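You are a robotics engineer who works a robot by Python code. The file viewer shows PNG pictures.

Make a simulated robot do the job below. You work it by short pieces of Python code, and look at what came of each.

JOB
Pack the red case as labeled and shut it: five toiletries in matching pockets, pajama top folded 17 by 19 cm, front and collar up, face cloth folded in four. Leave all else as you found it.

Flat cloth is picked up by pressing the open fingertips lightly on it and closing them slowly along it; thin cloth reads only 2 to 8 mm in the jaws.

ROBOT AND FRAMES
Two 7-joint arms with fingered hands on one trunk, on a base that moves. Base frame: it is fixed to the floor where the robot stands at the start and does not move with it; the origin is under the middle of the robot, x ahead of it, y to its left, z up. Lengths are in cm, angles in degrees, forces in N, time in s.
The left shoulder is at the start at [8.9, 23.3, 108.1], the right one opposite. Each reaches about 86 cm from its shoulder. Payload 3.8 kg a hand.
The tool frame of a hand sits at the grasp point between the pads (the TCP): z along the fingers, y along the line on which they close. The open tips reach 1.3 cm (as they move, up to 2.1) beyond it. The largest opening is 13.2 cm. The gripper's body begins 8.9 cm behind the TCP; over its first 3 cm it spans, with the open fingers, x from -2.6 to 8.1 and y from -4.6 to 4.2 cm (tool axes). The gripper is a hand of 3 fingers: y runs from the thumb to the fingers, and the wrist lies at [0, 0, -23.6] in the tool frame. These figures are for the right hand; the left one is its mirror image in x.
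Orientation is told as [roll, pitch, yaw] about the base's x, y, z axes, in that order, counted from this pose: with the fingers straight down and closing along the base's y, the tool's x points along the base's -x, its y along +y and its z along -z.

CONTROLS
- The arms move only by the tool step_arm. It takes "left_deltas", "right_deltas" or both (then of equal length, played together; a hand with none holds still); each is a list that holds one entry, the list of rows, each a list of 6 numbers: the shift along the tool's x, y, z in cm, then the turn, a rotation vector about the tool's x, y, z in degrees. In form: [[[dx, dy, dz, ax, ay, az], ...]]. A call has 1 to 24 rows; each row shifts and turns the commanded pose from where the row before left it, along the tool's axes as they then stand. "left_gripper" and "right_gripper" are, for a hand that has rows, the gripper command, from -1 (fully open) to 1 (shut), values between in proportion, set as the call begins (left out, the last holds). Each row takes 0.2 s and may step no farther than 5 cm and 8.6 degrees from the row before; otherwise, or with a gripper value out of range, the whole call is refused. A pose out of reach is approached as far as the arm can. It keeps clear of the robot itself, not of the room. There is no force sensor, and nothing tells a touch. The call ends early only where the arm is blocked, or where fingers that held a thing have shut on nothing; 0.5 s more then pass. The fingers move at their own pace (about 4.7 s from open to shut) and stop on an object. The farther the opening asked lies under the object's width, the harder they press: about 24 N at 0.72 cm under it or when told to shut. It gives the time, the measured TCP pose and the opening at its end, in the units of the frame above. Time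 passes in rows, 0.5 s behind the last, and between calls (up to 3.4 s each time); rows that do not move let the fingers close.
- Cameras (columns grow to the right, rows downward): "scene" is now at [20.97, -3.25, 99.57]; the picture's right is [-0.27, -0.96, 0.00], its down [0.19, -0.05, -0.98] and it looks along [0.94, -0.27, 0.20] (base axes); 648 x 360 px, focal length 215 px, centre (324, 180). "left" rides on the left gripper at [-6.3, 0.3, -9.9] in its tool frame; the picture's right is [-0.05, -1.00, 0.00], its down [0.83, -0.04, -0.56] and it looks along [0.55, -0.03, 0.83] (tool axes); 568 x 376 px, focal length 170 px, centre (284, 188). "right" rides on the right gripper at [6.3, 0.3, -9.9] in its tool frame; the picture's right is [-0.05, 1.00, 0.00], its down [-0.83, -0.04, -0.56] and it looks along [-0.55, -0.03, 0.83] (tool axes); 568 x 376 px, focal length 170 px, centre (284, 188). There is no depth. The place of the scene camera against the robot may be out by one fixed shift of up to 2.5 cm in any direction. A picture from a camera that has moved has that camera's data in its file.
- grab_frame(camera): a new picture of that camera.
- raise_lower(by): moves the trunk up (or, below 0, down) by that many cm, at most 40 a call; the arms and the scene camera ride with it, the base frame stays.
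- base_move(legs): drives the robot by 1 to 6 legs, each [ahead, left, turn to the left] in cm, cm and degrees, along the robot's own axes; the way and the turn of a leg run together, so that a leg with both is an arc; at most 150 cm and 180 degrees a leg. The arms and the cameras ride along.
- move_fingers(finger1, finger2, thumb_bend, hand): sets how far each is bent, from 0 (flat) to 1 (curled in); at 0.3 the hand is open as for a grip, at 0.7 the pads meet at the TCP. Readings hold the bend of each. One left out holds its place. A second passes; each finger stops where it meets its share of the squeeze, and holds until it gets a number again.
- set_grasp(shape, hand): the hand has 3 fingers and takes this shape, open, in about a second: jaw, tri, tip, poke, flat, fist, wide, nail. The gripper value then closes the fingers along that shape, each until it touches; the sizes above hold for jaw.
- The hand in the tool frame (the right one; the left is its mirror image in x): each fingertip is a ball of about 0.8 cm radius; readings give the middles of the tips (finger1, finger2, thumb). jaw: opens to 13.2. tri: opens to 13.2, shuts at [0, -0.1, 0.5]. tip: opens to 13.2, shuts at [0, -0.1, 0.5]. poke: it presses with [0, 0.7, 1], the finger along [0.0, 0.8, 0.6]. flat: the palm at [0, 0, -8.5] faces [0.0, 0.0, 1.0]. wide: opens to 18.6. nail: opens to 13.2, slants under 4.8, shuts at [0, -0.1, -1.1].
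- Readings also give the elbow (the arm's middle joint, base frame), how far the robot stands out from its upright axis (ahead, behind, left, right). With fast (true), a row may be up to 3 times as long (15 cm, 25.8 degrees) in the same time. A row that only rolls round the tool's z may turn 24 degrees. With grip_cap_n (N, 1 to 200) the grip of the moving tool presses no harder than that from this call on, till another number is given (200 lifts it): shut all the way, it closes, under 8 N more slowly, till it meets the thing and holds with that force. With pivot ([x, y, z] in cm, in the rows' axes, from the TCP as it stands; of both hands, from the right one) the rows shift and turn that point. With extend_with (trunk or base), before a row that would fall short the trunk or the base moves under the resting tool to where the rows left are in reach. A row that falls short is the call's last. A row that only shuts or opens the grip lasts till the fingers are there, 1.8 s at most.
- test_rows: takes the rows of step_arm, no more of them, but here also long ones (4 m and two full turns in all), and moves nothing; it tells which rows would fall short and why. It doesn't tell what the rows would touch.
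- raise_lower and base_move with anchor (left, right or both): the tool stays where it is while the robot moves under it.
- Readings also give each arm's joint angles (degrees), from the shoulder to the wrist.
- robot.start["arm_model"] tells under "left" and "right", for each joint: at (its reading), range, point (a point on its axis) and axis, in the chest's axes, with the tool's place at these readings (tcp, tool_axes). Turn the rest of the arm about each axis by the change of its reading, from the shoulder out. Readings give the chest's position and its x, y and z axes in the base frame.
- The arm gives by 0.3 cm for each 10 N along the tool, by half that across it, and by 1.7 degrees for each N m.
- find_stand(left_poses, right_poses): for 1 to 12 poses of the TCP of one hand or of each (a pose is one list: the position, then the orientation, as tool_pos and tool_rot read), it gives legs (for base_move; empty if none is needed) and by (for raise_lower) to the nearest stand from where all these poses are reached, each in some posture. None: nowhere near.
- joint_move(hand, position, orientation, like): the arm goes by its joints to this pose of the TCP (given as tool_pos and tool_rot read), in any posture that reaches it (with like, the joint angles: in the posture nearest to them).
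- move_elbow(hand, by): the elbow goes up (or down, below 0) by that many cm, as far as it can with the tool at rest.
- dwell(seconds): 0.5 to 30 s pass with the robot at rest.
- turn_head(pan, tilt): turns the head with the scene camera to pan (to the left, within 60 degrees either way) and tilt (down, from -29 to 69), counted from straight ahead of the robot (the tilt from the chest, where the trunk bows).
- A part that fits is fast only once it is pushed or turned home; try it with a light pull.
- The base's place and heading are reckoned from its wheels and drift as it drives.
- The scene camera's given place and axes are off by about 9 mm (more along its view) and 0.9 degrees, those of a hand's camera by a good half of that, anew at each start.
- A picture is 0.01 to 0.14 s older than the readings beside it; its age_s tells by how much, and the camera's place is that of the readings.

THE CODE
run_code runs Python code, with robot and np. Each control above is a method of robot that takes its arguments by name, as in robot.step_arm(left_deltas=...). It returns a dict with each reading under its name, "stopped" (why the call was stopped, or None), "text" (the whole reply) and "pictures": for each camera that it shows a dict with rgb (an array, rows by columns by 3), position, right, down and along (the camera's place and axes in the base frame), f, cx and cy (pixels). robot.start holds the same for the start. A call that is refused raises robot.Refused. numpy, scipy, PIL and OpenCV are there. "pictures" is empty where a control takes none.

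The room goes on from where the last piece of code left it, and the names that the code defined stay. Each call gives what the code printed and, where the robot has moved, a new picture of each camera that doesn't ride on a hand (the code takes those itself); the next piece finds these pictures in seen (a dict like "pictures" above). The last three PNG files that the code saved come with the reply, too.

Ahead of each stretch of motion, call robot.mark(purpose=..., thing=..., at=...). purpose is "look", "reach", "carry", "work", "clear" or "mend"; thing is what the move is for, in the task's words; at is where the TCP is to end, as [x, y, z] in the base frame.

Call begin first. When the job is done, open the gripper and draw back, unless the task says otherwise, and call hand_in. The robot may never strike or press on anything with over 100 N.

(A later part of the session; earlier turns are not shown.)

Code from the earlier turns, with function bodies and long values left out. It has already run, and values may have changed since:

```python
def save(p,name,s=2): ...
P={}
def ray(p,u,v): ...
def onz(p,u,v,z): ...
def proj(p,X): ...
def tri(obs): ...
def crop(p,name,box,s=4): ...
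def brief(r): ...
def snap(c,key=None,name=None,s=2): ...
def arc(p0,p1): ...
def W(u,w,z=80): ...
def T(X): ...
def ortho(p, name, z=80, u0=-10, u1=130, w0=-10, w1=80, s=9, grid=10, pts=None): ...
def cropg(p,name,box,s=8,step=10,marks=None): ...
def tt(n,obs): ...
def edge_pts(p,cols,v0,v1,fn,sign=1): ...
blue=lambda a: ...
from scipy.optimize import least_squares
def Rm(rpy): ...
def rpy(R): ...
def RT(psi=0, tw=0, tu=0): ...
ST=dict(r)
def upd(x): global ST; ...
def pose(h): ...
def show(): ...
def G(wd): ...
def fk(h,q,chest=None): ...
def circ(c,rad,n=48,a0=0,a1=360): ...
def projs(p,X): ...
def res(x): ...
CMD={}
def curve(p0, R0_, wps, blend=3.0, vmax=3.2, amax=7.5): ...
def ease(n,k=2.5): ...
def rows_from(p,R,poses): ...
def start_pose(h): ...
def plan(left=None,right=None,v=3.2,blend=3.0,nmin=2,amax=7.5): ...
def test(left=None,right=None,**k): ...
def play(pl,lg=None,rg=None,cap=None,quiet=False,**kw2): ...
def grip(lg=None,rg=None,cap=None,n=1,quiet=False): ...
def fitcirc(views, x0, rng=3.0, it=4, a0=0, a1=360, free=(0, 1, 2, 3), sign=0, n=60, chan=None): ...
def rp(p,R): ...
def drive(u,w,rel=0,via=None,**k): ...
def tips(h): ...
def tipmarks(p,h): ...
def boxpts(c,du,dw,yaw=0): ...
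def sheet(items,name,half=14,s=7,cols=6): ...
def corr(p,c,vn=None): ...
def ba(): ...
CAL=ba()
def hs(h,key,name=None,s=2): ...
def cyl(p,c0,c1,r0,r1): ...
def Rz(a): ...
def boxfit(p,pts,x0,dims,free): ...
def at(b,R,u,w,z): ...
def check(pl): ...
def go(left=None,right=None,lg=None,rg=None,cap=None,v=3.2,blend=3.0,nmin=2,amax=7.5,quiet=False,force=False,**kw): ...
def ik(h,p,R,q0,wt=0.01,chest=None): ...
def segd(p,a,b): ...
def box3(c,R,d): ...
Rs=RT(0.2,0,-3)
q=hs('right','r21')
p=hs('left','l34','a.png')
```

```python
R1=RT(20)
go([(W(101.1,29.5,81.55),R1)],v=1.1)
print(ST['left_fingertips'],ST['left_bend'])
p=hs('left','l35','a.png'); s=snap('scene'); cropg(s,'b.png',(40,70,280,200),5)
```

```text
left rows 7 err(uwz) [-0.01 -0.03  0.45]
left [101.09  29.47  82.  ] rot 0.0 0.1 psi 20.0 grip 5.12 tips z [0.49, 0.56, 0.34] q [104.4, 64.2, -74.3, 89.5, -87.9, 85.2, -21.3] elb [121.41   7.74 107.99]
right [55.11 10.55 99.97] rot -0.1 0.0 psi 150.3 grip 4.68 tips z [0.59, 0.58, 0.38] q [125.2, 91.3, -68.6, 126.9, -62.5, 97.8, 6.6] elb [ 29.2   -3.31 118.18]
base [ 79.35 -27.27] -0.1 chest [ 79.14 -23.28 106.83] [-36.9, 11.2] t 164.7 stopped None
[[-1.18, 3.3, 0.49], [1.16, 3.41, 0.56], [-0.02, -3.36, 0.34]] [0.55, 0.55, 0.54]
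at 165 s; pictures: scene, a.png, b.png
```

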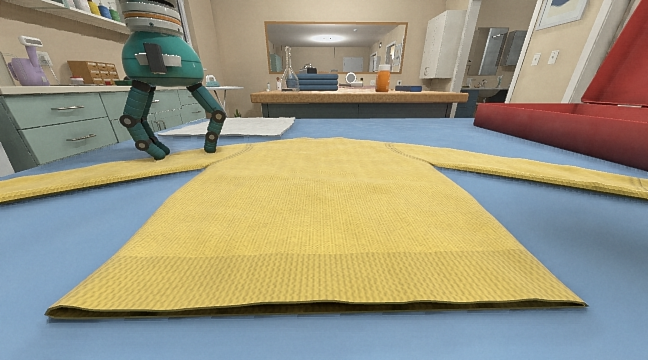

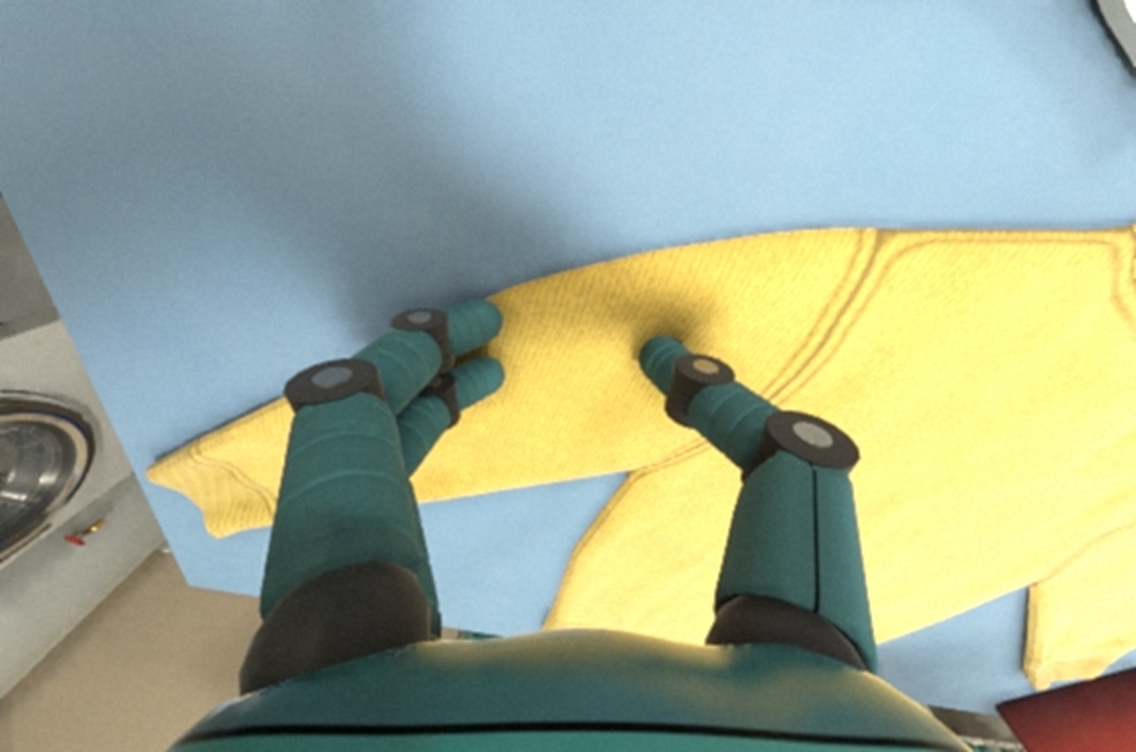

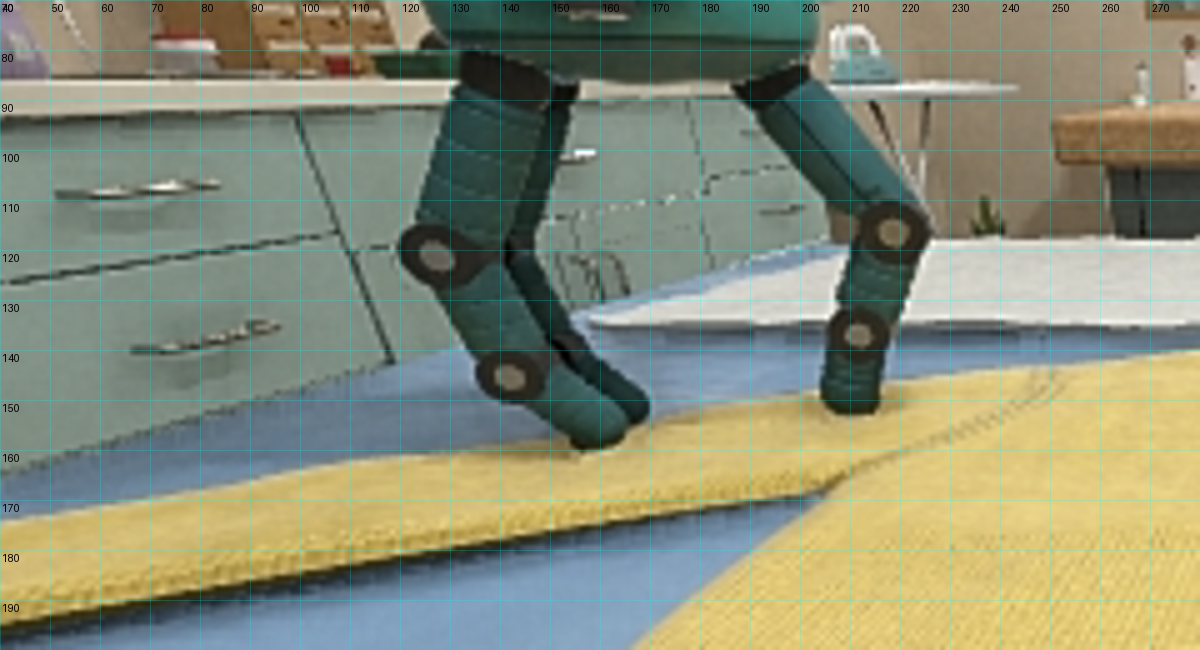

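```python
USECMD={'left':False,'right':False}
def start_pose(h): return CMD[h] if USECMD[h] else pose(h)
def pinch_poses(h,z,shift,n=9,idle=3):
    p,R=CMD[h]; out=[]
    for i in range(n+idle):
        q=p+R[:,1]*shift*min(1,(i+1)/n); q=np.array([q[0],q[1],z]); out.append((q,R))
    return out
robot.mark(purpose='work',thing='pajama top, left side fold',at=W(77.5,30.3,84).tolist())
USECMD['left']=True
play({'left':pinch_poses('left',81.75,-2.4)},lg=0,cap=20)
print(ST['left_fingertips'],ST['left_bend'])
p=hs('left','l36','a.png'); s=snap('scene'); cropg(s,'b.png',(40,70,280,200),5)
```

```text
left rows 12 err(uwz) [-0.05 -0.02  0.43]
left [98.79 30.3  82.18] rot 0.0 0.1 psi 20.0 grip 0.0 tips z [0.67, 0.71, 0.47] q [106.4, 60.6, -75.8, 86.7, -87.6, 85.3, -20.1] elb [119.57   9.05 108.21]
right [55.12 10.56 99.98] rot -0.1 0.0 psi 150.3 grip 4.68 tips z [0.59, 0.58, 0.38] q [125.1, 91.3, -68.7, 126.9, -62.6, 97.8, 6.6] elb [ 29.2   -3.31 118.18]
base [ 79.35 -27.27] -0.1 chest [ 79.15 -23.28 106.88] [-36.9, 11.2] t 167.6 stopped None
[[-1.12, 0.76, 0.67], [1.19, 0.66, 0.71], [-0.01, -1.02, 0.47]] [0.7, 0.7, 0.7]
at 168 s; pictures: scene, a.png, b.png
```

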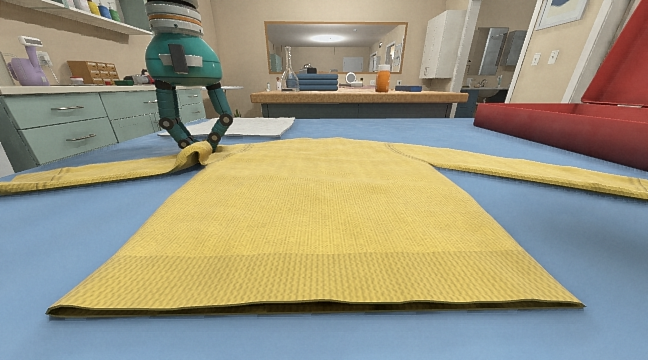

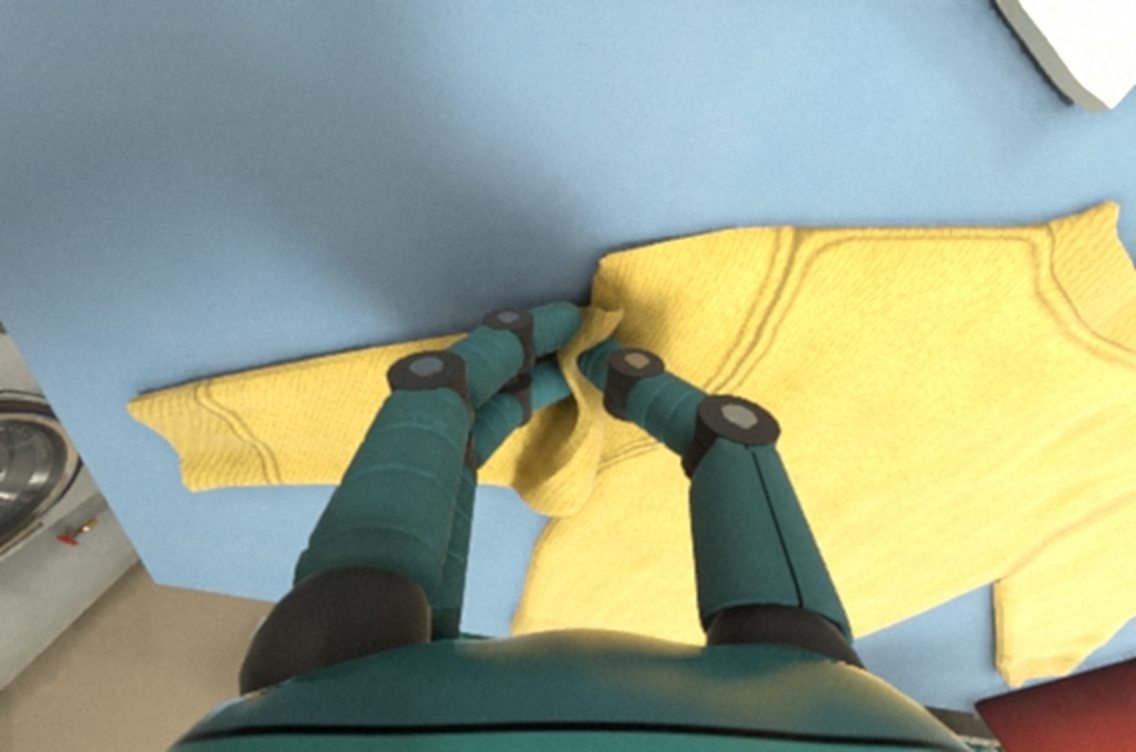

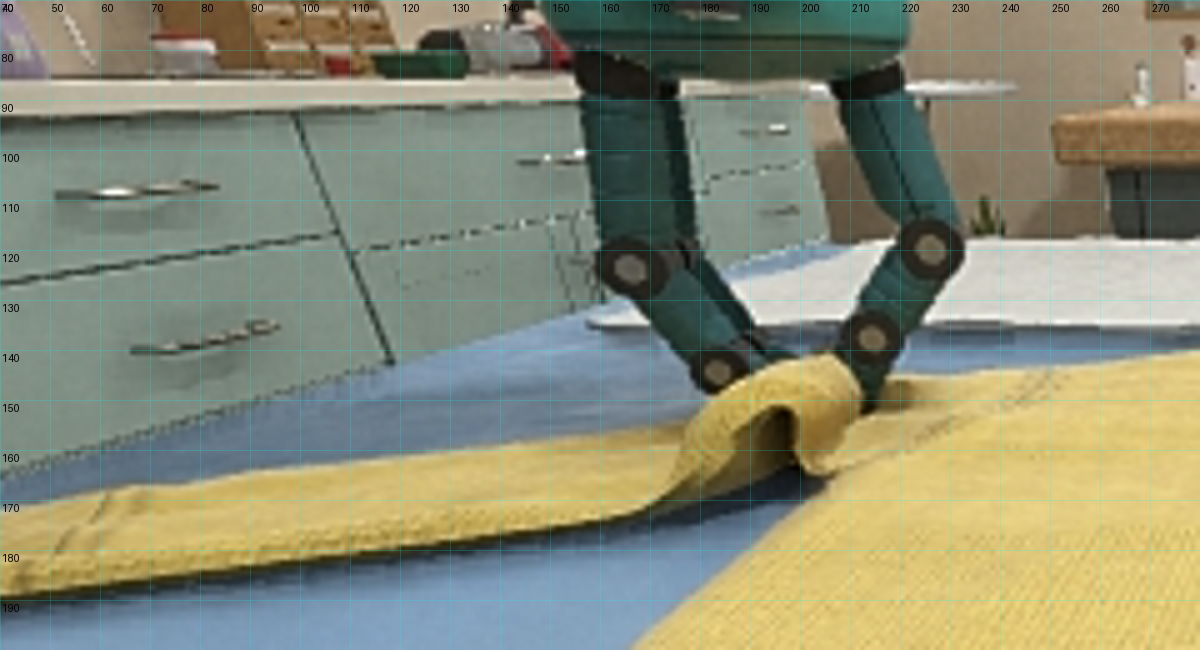

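```python
def arcw(uf,rad,sgn,w0,w1,z0,z1,a0,a1,Rf,hk=.88,n=6):
    out=[]
    for a in np.linspace(a0,a1,n+1)[1:]:
        t=a/180; out.append((W(uf+sgn*rad*np.cos(np.radians(a)),w0+(w1-w0)*t,z0+(z1-z0)*t+hk*rad*np.sin(np.radians(a))),Rf(t)))
    return out
Rf=lambda t:RT(20-25*t)
go(arcw(88.4,10.4,1,30.3,30.5,82.0,83.8,0,100,Rf),v=1.5,blend=1)
USECMD['left']=False
p=hs('left','l37','a.png'); q=hs('right','r22','b.png'); snap('scene',None,'c.png')
```

```text
left rows 15 err(uwz) [-0.06  0.01 -0.01]
left [86.53 30.42 92.  ] rot 0.2 0.2 psi 6.3 grip 0.0 tips z [0.63, 0.5, 0.41] q [119.1, 45.1, -72.4, 76.8, -83.4, 96.2, -25.2] elb [110.15  12.52 112.21]
right [55.12 10.61 99.97] rot -0.1 0.0 psi 150.3 grip 4.68 tips z [0.59, 0.58, 0.38] q [125.1, 91.3, -68.7, 126.9, -62.6, 97.8, 6.6] elb [ 29.2   -3.31 118.18]
base [ 79.35 -27.27] -0.1 chest [ 79.14 -23.24 106.9 ] [-36.9, 11.2] t 171.3 stopped None
at 171 s; pictures: scene, a.png, b.png, c.png
```

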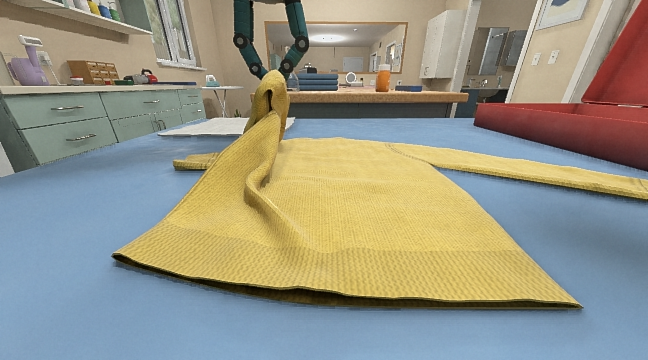

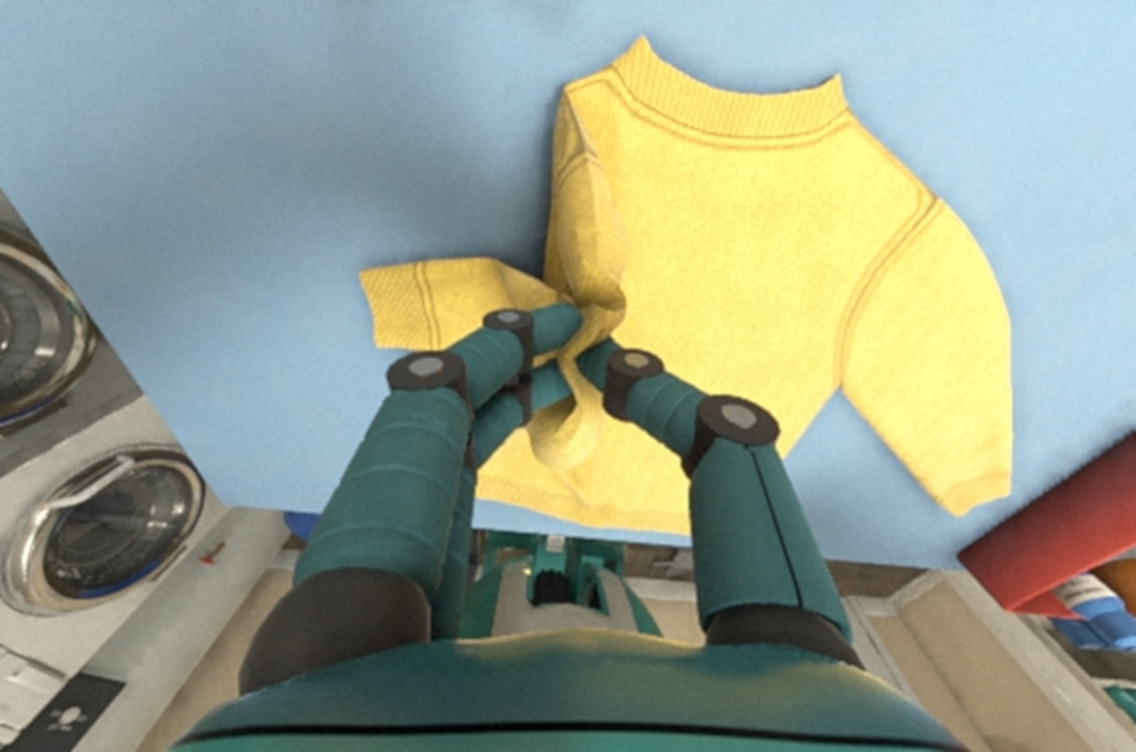

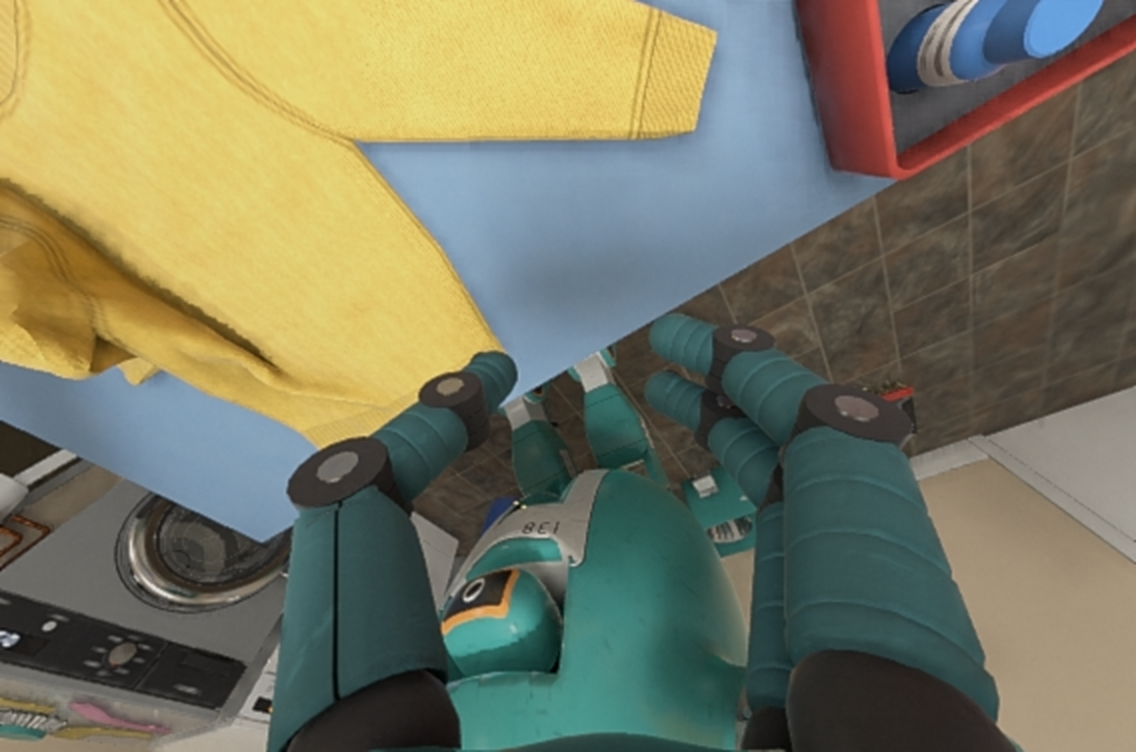

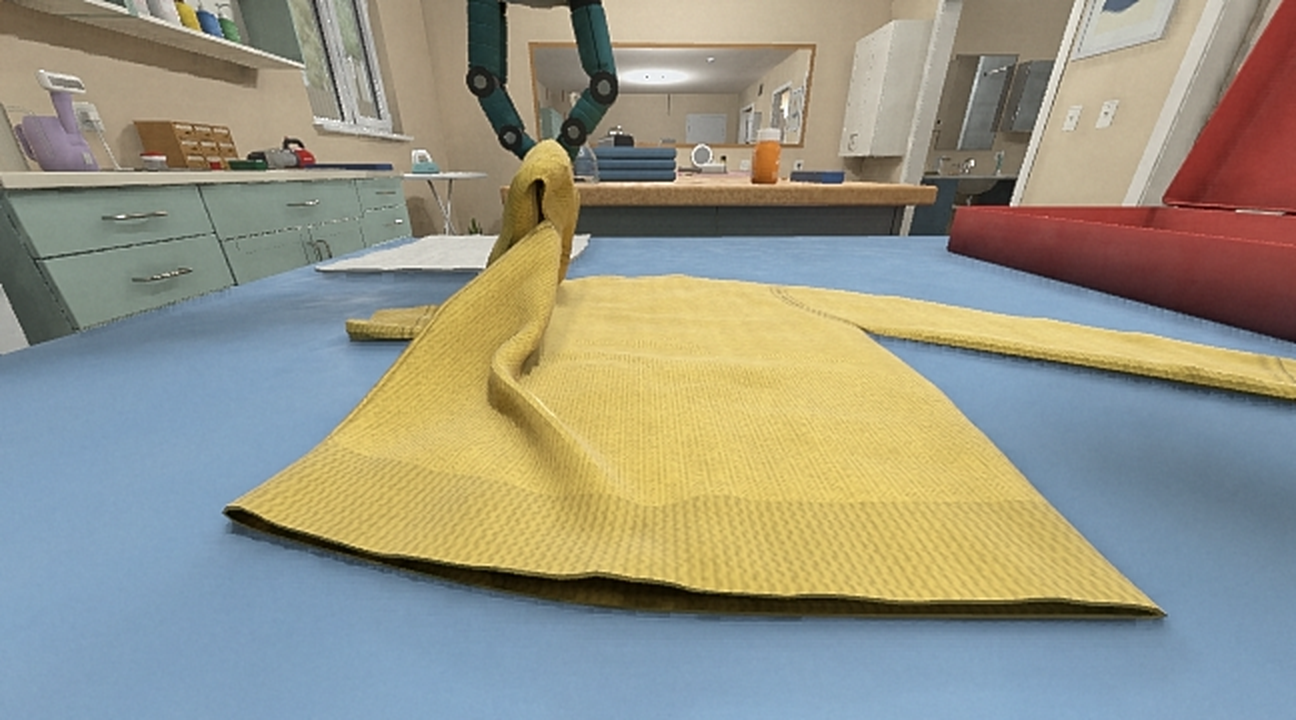

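```python
sraw=snap('scene')
SO=[(W(92.6,2.7,80.7),44,314),(W(66.1,3.7,80.7),590,306),(W(95.2,24.2,80.7),204,168),(W(64.4,24.6,80.7),437,166),(W(93.3,37.2,80.8),251,143),(W(66.8,37.8,80.8),385,142.5),
(P['l35']['tcp']+P['l35']['R']@np.array([-.02,-3.36,.34]),210,147.5),(P['l35']['tcp']+P['l35']['R']@np.array([1.16,3.41,.56]),159.5,154.5),(W(88.2,42.6,80.6),281,135.5)]
def rs(c): 
    q=corr(sraw,c); return np.concatenate([np.concatenate([(proj(q,X)-[u,v])/1.5 for X,u,v in SO]),c/np.array([1.5,1.5,1.5,1,1,1])])
s=least_squares(rs,np.zeros(6)); CAL['s']=s.x; print(s.x,s.fun[:-6].reshape(-1,2)*1.5)
def sc(name=None,s=2): return corr(snap('scene',None,name,s),CAL['s'])
S=sc(); print(T(S['position']))
for z in [80.7,81.5,82.5]: print(z,'scene',T(onz(S,112,256,z)),'right',T(onz(P['r22'],157,223,z)))
ortho(S,'a.png',z=80.9,u0=60,u1=105,w0=-2,w1=30,s=24,grid=2)
ortho(P['l37'],'b.png',z=80.9,u0=60,u1=110,w0=-2,w1=45,s=18,grid=2)
```

```text
[-0.58  0.31  1.74  0.91  0.52 -0.66] [[-2.21  4.26]
 [-1.53 -3.05]
 [ 6.7  -3.39]
 [-4.97  0.48]
 [ 1.92 -0.74]
 [ 3.87  0.88]
 [ 1.76 -1.54]
 [ 1.42 -1.96]
 [ 3.12  2.23]]
[79.78 -3.92 90.61]
80.7 scene [92.97  6.68 80.7 ] right [94.31  7.88 80.7 ]
81.5 scene [91.91  5.83 81.5 ] right [93.15  8.11 81.5 ]
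82.5 scene [90.58  4.76 82.5 ] right [91.69  8.39 82.5 ]
at 171 s; pictures: a.png, b.png
```

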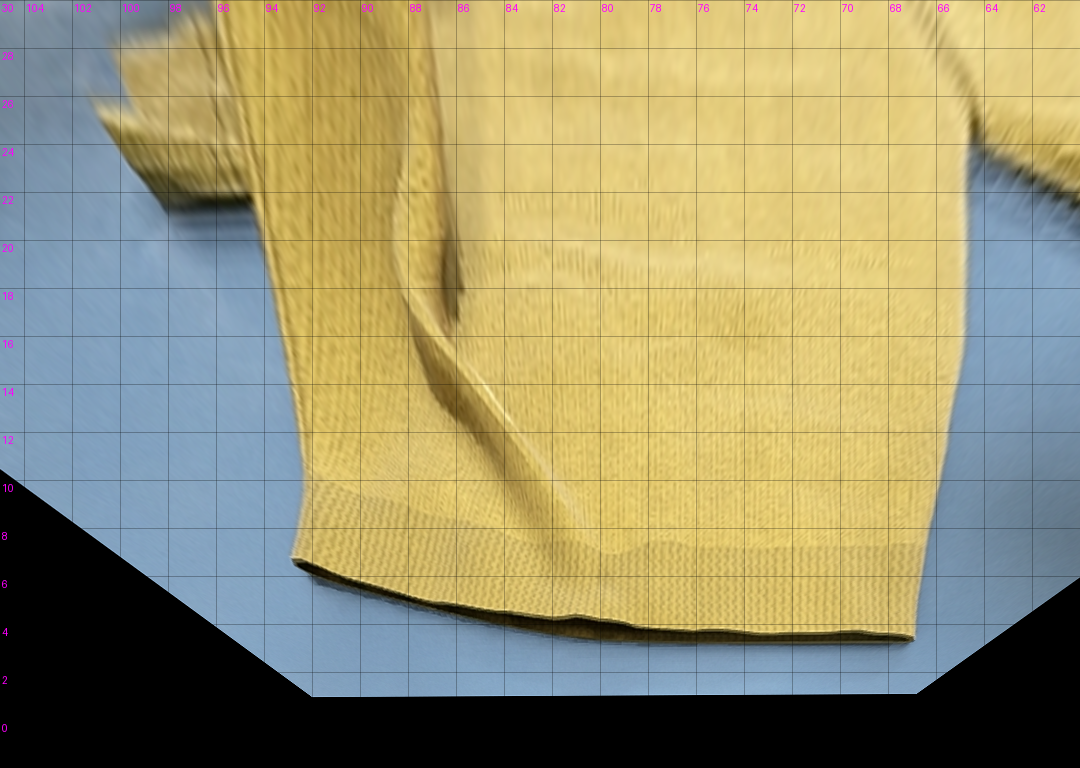

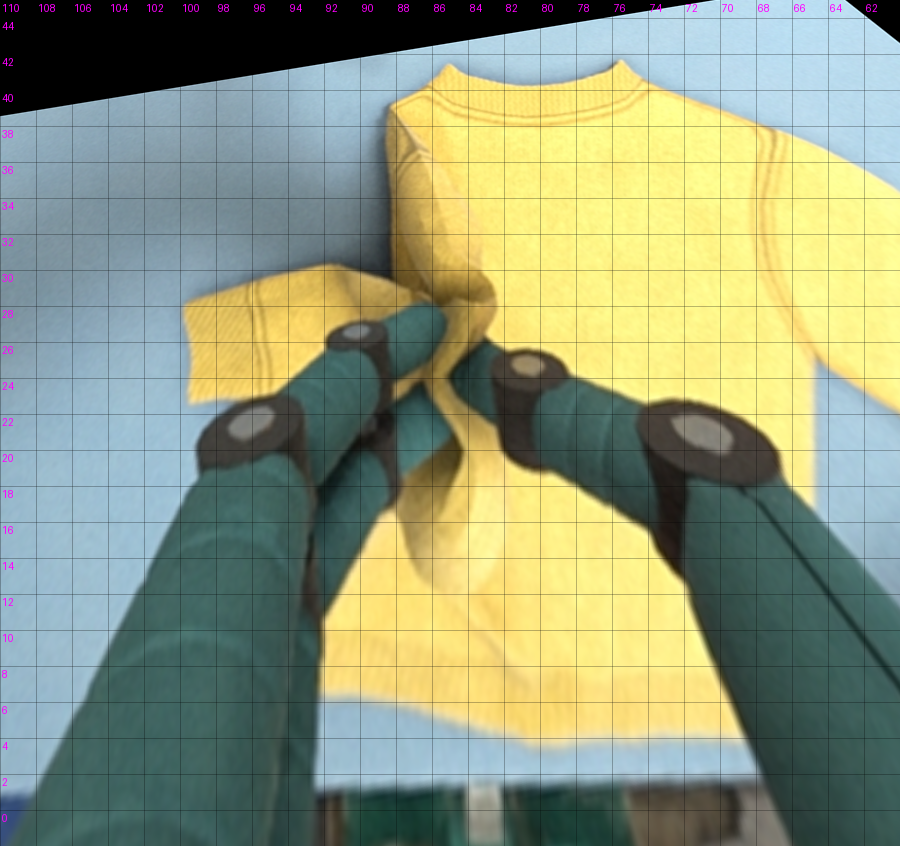

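```python
for R2 in [RT(180),RT(160),RT(180,8)]:
    print(check(plan(right=[(W(80,11,93),R2),(W(92,10.5,88),R2),(W(92,10.5,82),R2)])))
r22=P['r22']; cropg(r22,'a.png',(0,80,220,260),5)
poly=np.array([(157,223),(150,215),(125,202),(100,192),(85,186)],float)
for q in [(112,256),(140,240),(165,222),(183,196),(200,172),(220,150)]:
    o,d=ray(S,*q); best=None
    for t in np.arange(8,45,.1):
        X=o+d*t; x=proj(r22,X+W(.9,.4)-W(0,0)); e=min(segd(x,poly[i],poly[i+1]) for i in range(4))
        if best is None or e<best[0]: best=(e,T(X))
    print(q,best)
```

```text
(True, 'every row is in reach')
(True, 'every row is in reach')
(True, 'every row is in reach')
(112, 256) (np.float64(0.017458612397859403), array([97.34, 10.19, 77.42]))
(140, 240) (np.float64(0.5951086952181152), array([94.03,  9.78, 79.45]))
(165, 222) (np.float64(0.6994959435004076), array([91.83, 10.03, 80.98]))
(183, 196) (np.float64(0.02176474685342614), array([93.02, 14.31, 80.99]))
(200, 172) (np.float64(0.038221482899847045), array([93.49, 18.59, 81.78]))
(220, 150) (np.float64(0.18144266318775712), array([92.24, 21.52, 83.53]))
at 171 s; pictures: scene, a.png
```

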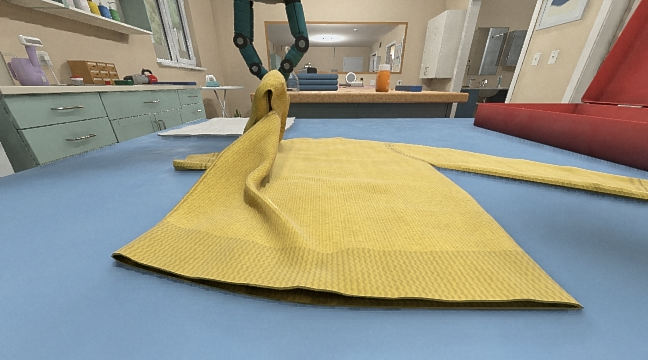

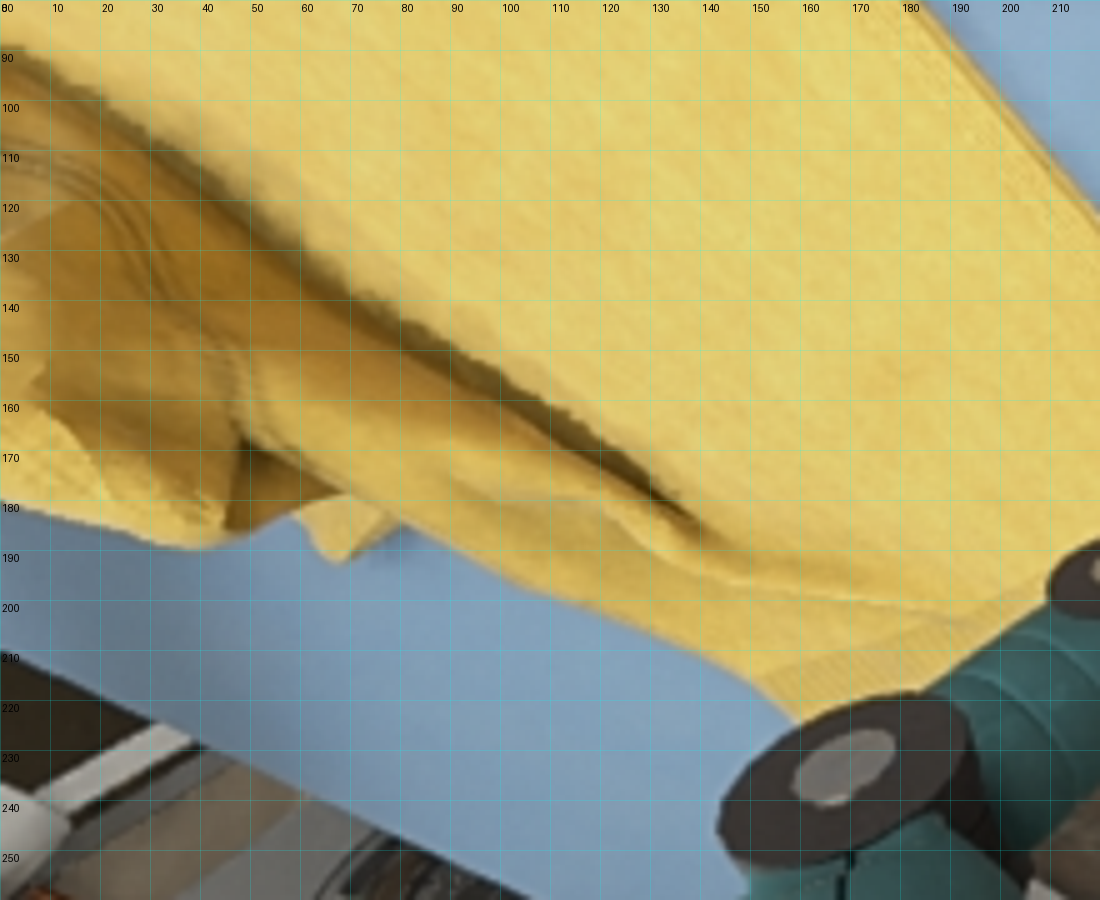

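```python
robot.mark(purpose='reach',thing='pajama top, left hem corner',at=W(92.5,9.5,82).tolist())
R2=RT(180)
go(right=[(W(80,10.5,92),R2),(W(92.3,9.8,86.5),R2)],rg=4.0,v=3.2,blend=5)
q=hs('right','r23','a.png'); ortho(q,'b.png',z=80.9,u0=76,u1=104,w0=-2,w1=26,s=30,grid=2)
```

```text
right rows 15 err(uwz) [-0.01  0.05 -0.02]
left [86.52 30.42 92.06] rot 0.2 0.2 psi 6.3 grip 0.0 tips z [0.63, 0.5, 0.41] q [119.8, 45.3, -73.4, 76.8, -82.7, 95.7, -25.2] elb [110.15  12.51 112.51]
right [92.29  9.85 86.48] rot 0.2 -0.2 psi 179.8 grip 3.94 tips z [0.56, 0.57, 0.38] q [126.4, 20.4, -79.8, 94.8, -81.6, 84.8, 11.3] elb [ 62.71  12.8  112.49]
base [ 79.34 -27.26] -0.1 chest [ 79.15 -23.23 106.86] [-36.9, 11.2] t 174.6 stopped None
at 175 s; pictures: scene, a.png, b.png
```

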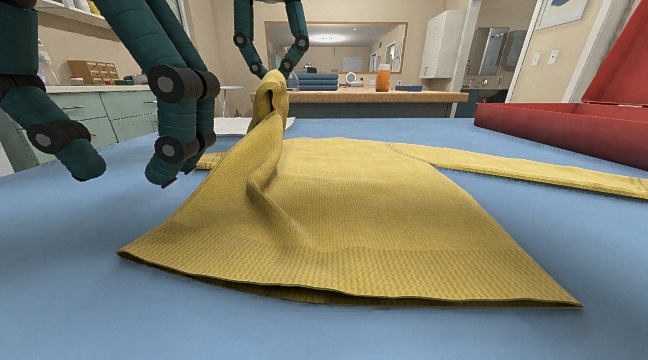

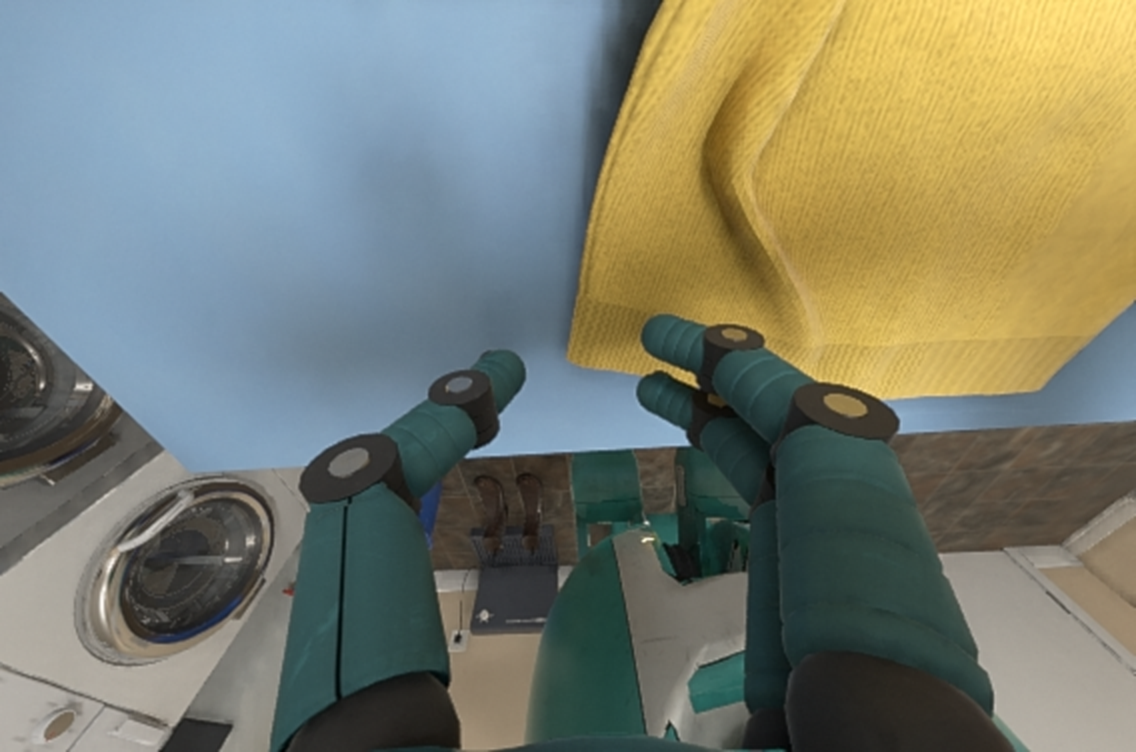

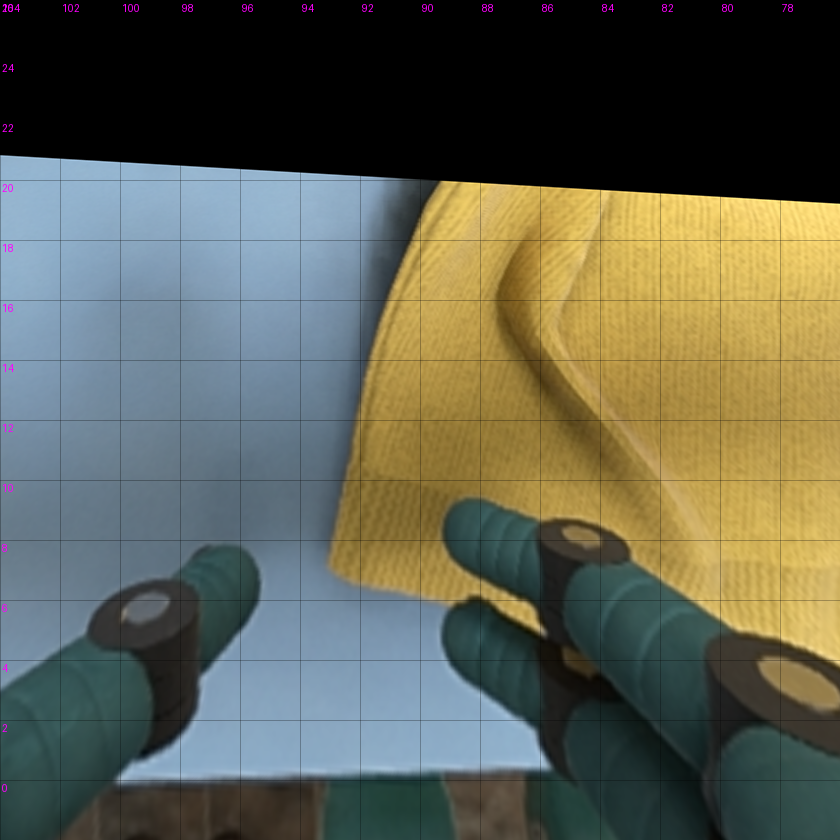

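```python
R2=RT(169,0,-4)
go(right=[(W(91.15,8.95,81.6),R2)],v=1.2)
q=hs('right','r24','a.png'); sc('b.png')
```

```text
right rows 7 err(uwz) [0.14 0.1  0.38]
left [86.53 30.39 92.07] rot 0.2 0.2 psi 6.3 grip 0.0 tips z [0.63, 0.5, 0.41] q [119.7, 45.3, -73.4, 76.8, -82.7, 95.7, -25.2] elb [110.15  12.51 112.51]
right [91.29  9.05 81.98] rot 3.2 1.1 psi 169.0 grip 4.03 tips z [0.56, 0.57, 0.38] q [123.9, 18.3, -84.4, 95.8, -85.0, 83.3, 24.4] elb [ 63.45  12.83 110.52]
base [ 79.35 -27.27] -0.1 chest [ 79.14 -23.27 106.87] [-36.9, 11.2] t 176.4 stopped None
at 177 s; pictures: scene, a.png, b.png
```

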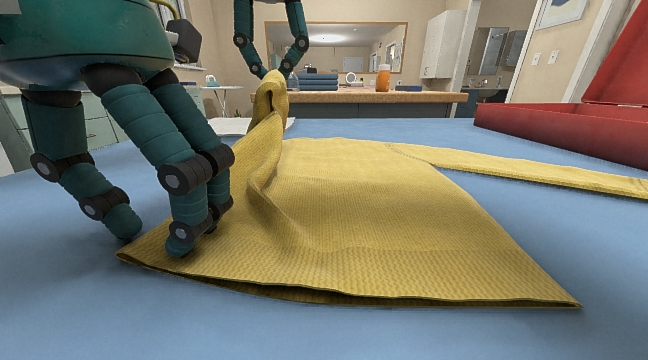

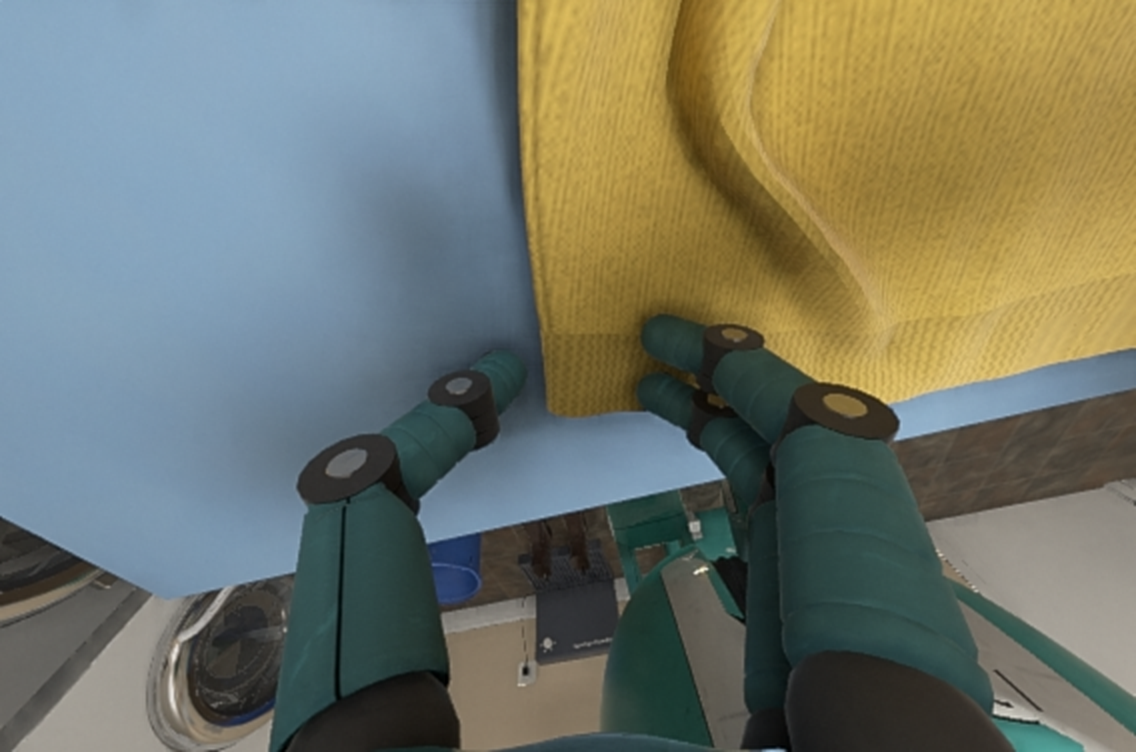

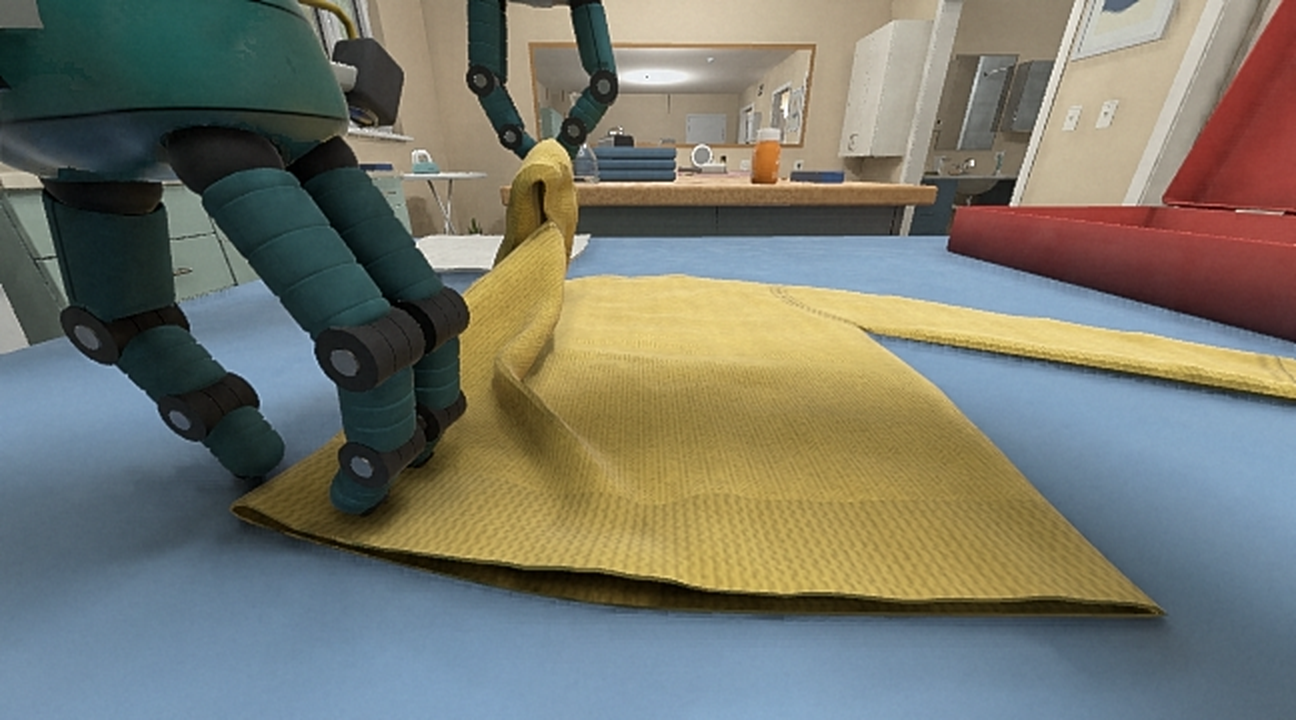

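```python
robot.mark(purpose='work',thing='pajama top, left side fold',at=W(85,5.5,83.5).tolist())
USECMD['right']=True
CMD0=CMD['right']; ps=pinch_poses('right',81.8,1.8,n=8,idle=2); ps=[(p_,RT(169,0,-2)) for p_,_ in ps]
play({'right':ps},rg=0,cap=20)
print(ST['right_fingertips'])
q=hs('right','r25','a.png'); sc('b.png')
```

```text
right rows 10 err(uwz) [ 0.   -0.01  0.25]
left [86.51 30.4  92.06] rot 0.2 0.2 psi 6.3 grip 0.0 tips z [0.63, 0.5, 0.41] q [119.7, 45.3, -73.4, 76.8, -82.7, 95.7, -25.2] elb [110.15  12.51 112.51]
right [89.39  8.59 82.05] rot 1.7 0.7 psi 169.1 grip 0.0 tips z [0.53, 0.56, 0.53] q [122.9, 22.6, -84.1, 101.8, -86.0, 81.9, 26.0] elb [ 61.09  13.33 110.59]
base [ 79.34 -27.26] -0.1 chest [ 79.12 -23.25 106.86] [-36.9, 11.2] t 179.0 stopped None
[[1.19, 0.53, 0.53], [-1.17, 0.58, 0.56], [0.02, -1.0, 0.53]]
at 180 s; pictures: scene, a.png, b.png
```

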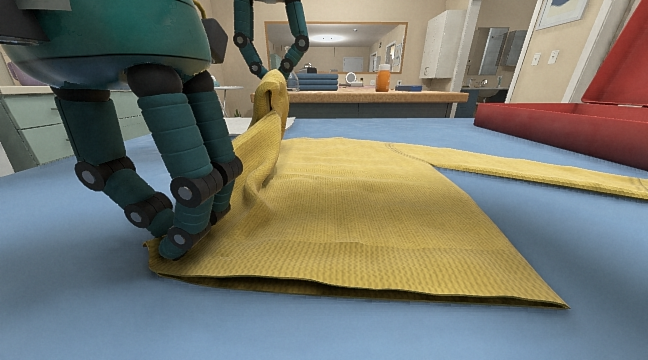

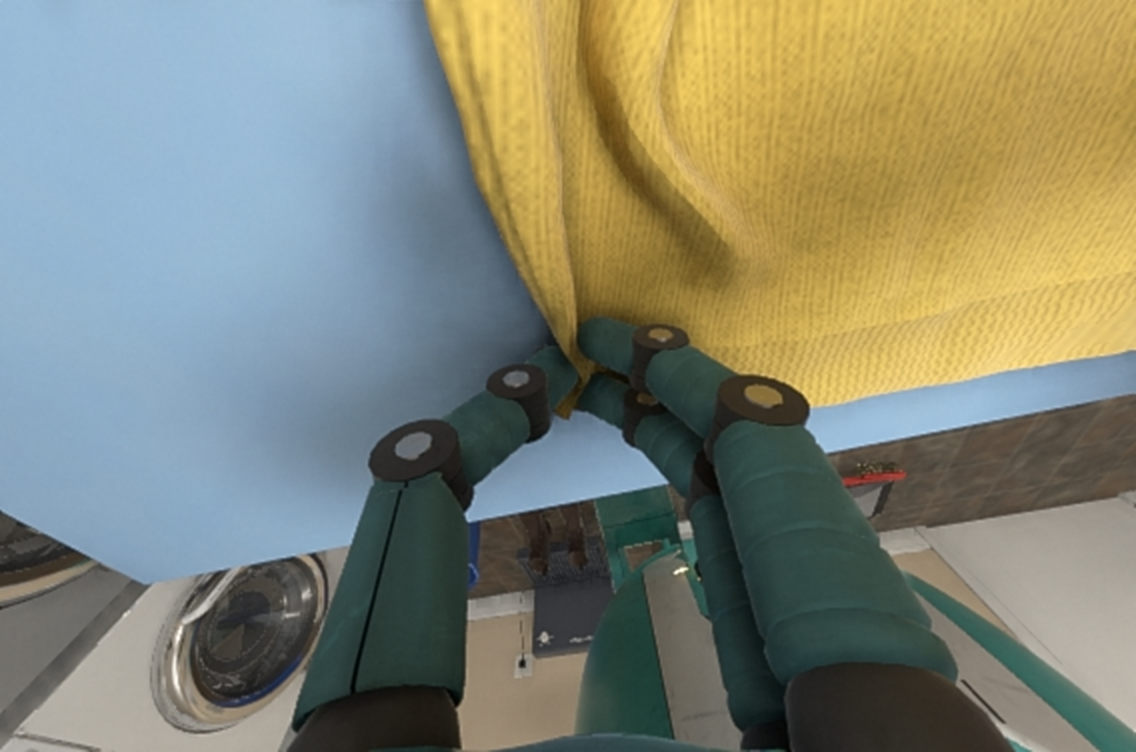

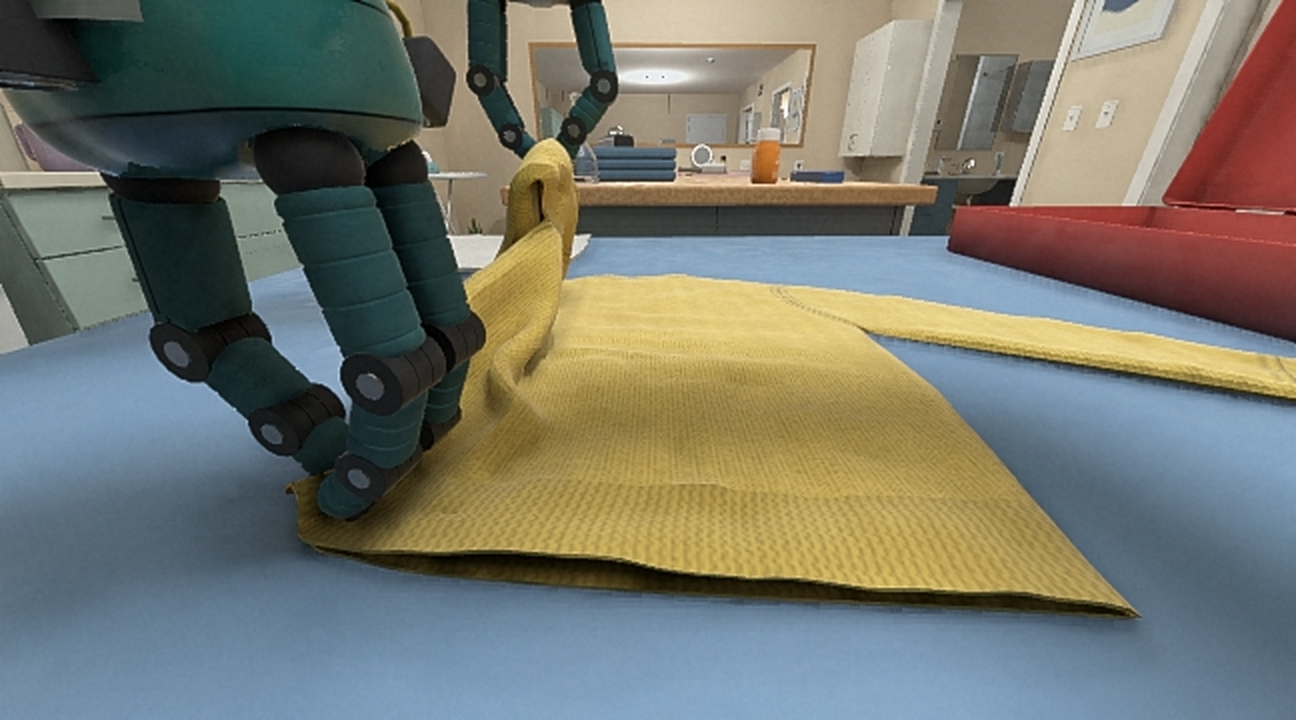

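```python
Lw=[(W(84.5,30.4,91.3),RT(3)),(W(80.3,30.5,88),RT(0)),(W(78.2,30.5,84.2),RT(-4))]
Rw=[(W(88.8,6.3,85.3),RT(172,0,5)),(W(85.8,5.4,85.4),RT(174,0,15)),(W(83.2,5.4,83.7),RT(174,0,22))]
go(Lw,Rw,v=1.2,blend=1.5)
USECMD['right']=False
p=hs('left','l38','a.png');q=hs('right','r26','b.png'); sc('c.png')
```

```text
left rows 13 err(uwz) [-0.01  0.01 -0.01]
right rows 13 err(uwz) [ 0.    0.07 -0.04]
left [78.19 30.51 84.19] rot -0.4 0.2 psi -4.1 grip 0.0 tips z [0.63, 0.5, 0.41] q [116.0, 31.2, -76.3, 67.7, -87.8, 88.8, -32.5] elb [103.13  13.8  108.3 ]
right [83.2   5.47 83.66] rot -22.2 -2.0 psi 174.5 grip 0.0 tips z [0.59, 0.48, 0.45] q [111.3, 48.8, -78.5, 132.8, -100.0, 64.0, 26.9] elb [ 45.29  12.16 108.31]
base [ 79.35 -27.27] -0.1 chest [ 79.14 -23.22 106.86] [-36.9, 11.2] t 182.7 stopped None
at 183 s; pictures: scene, a.png, b.png, c.png
```

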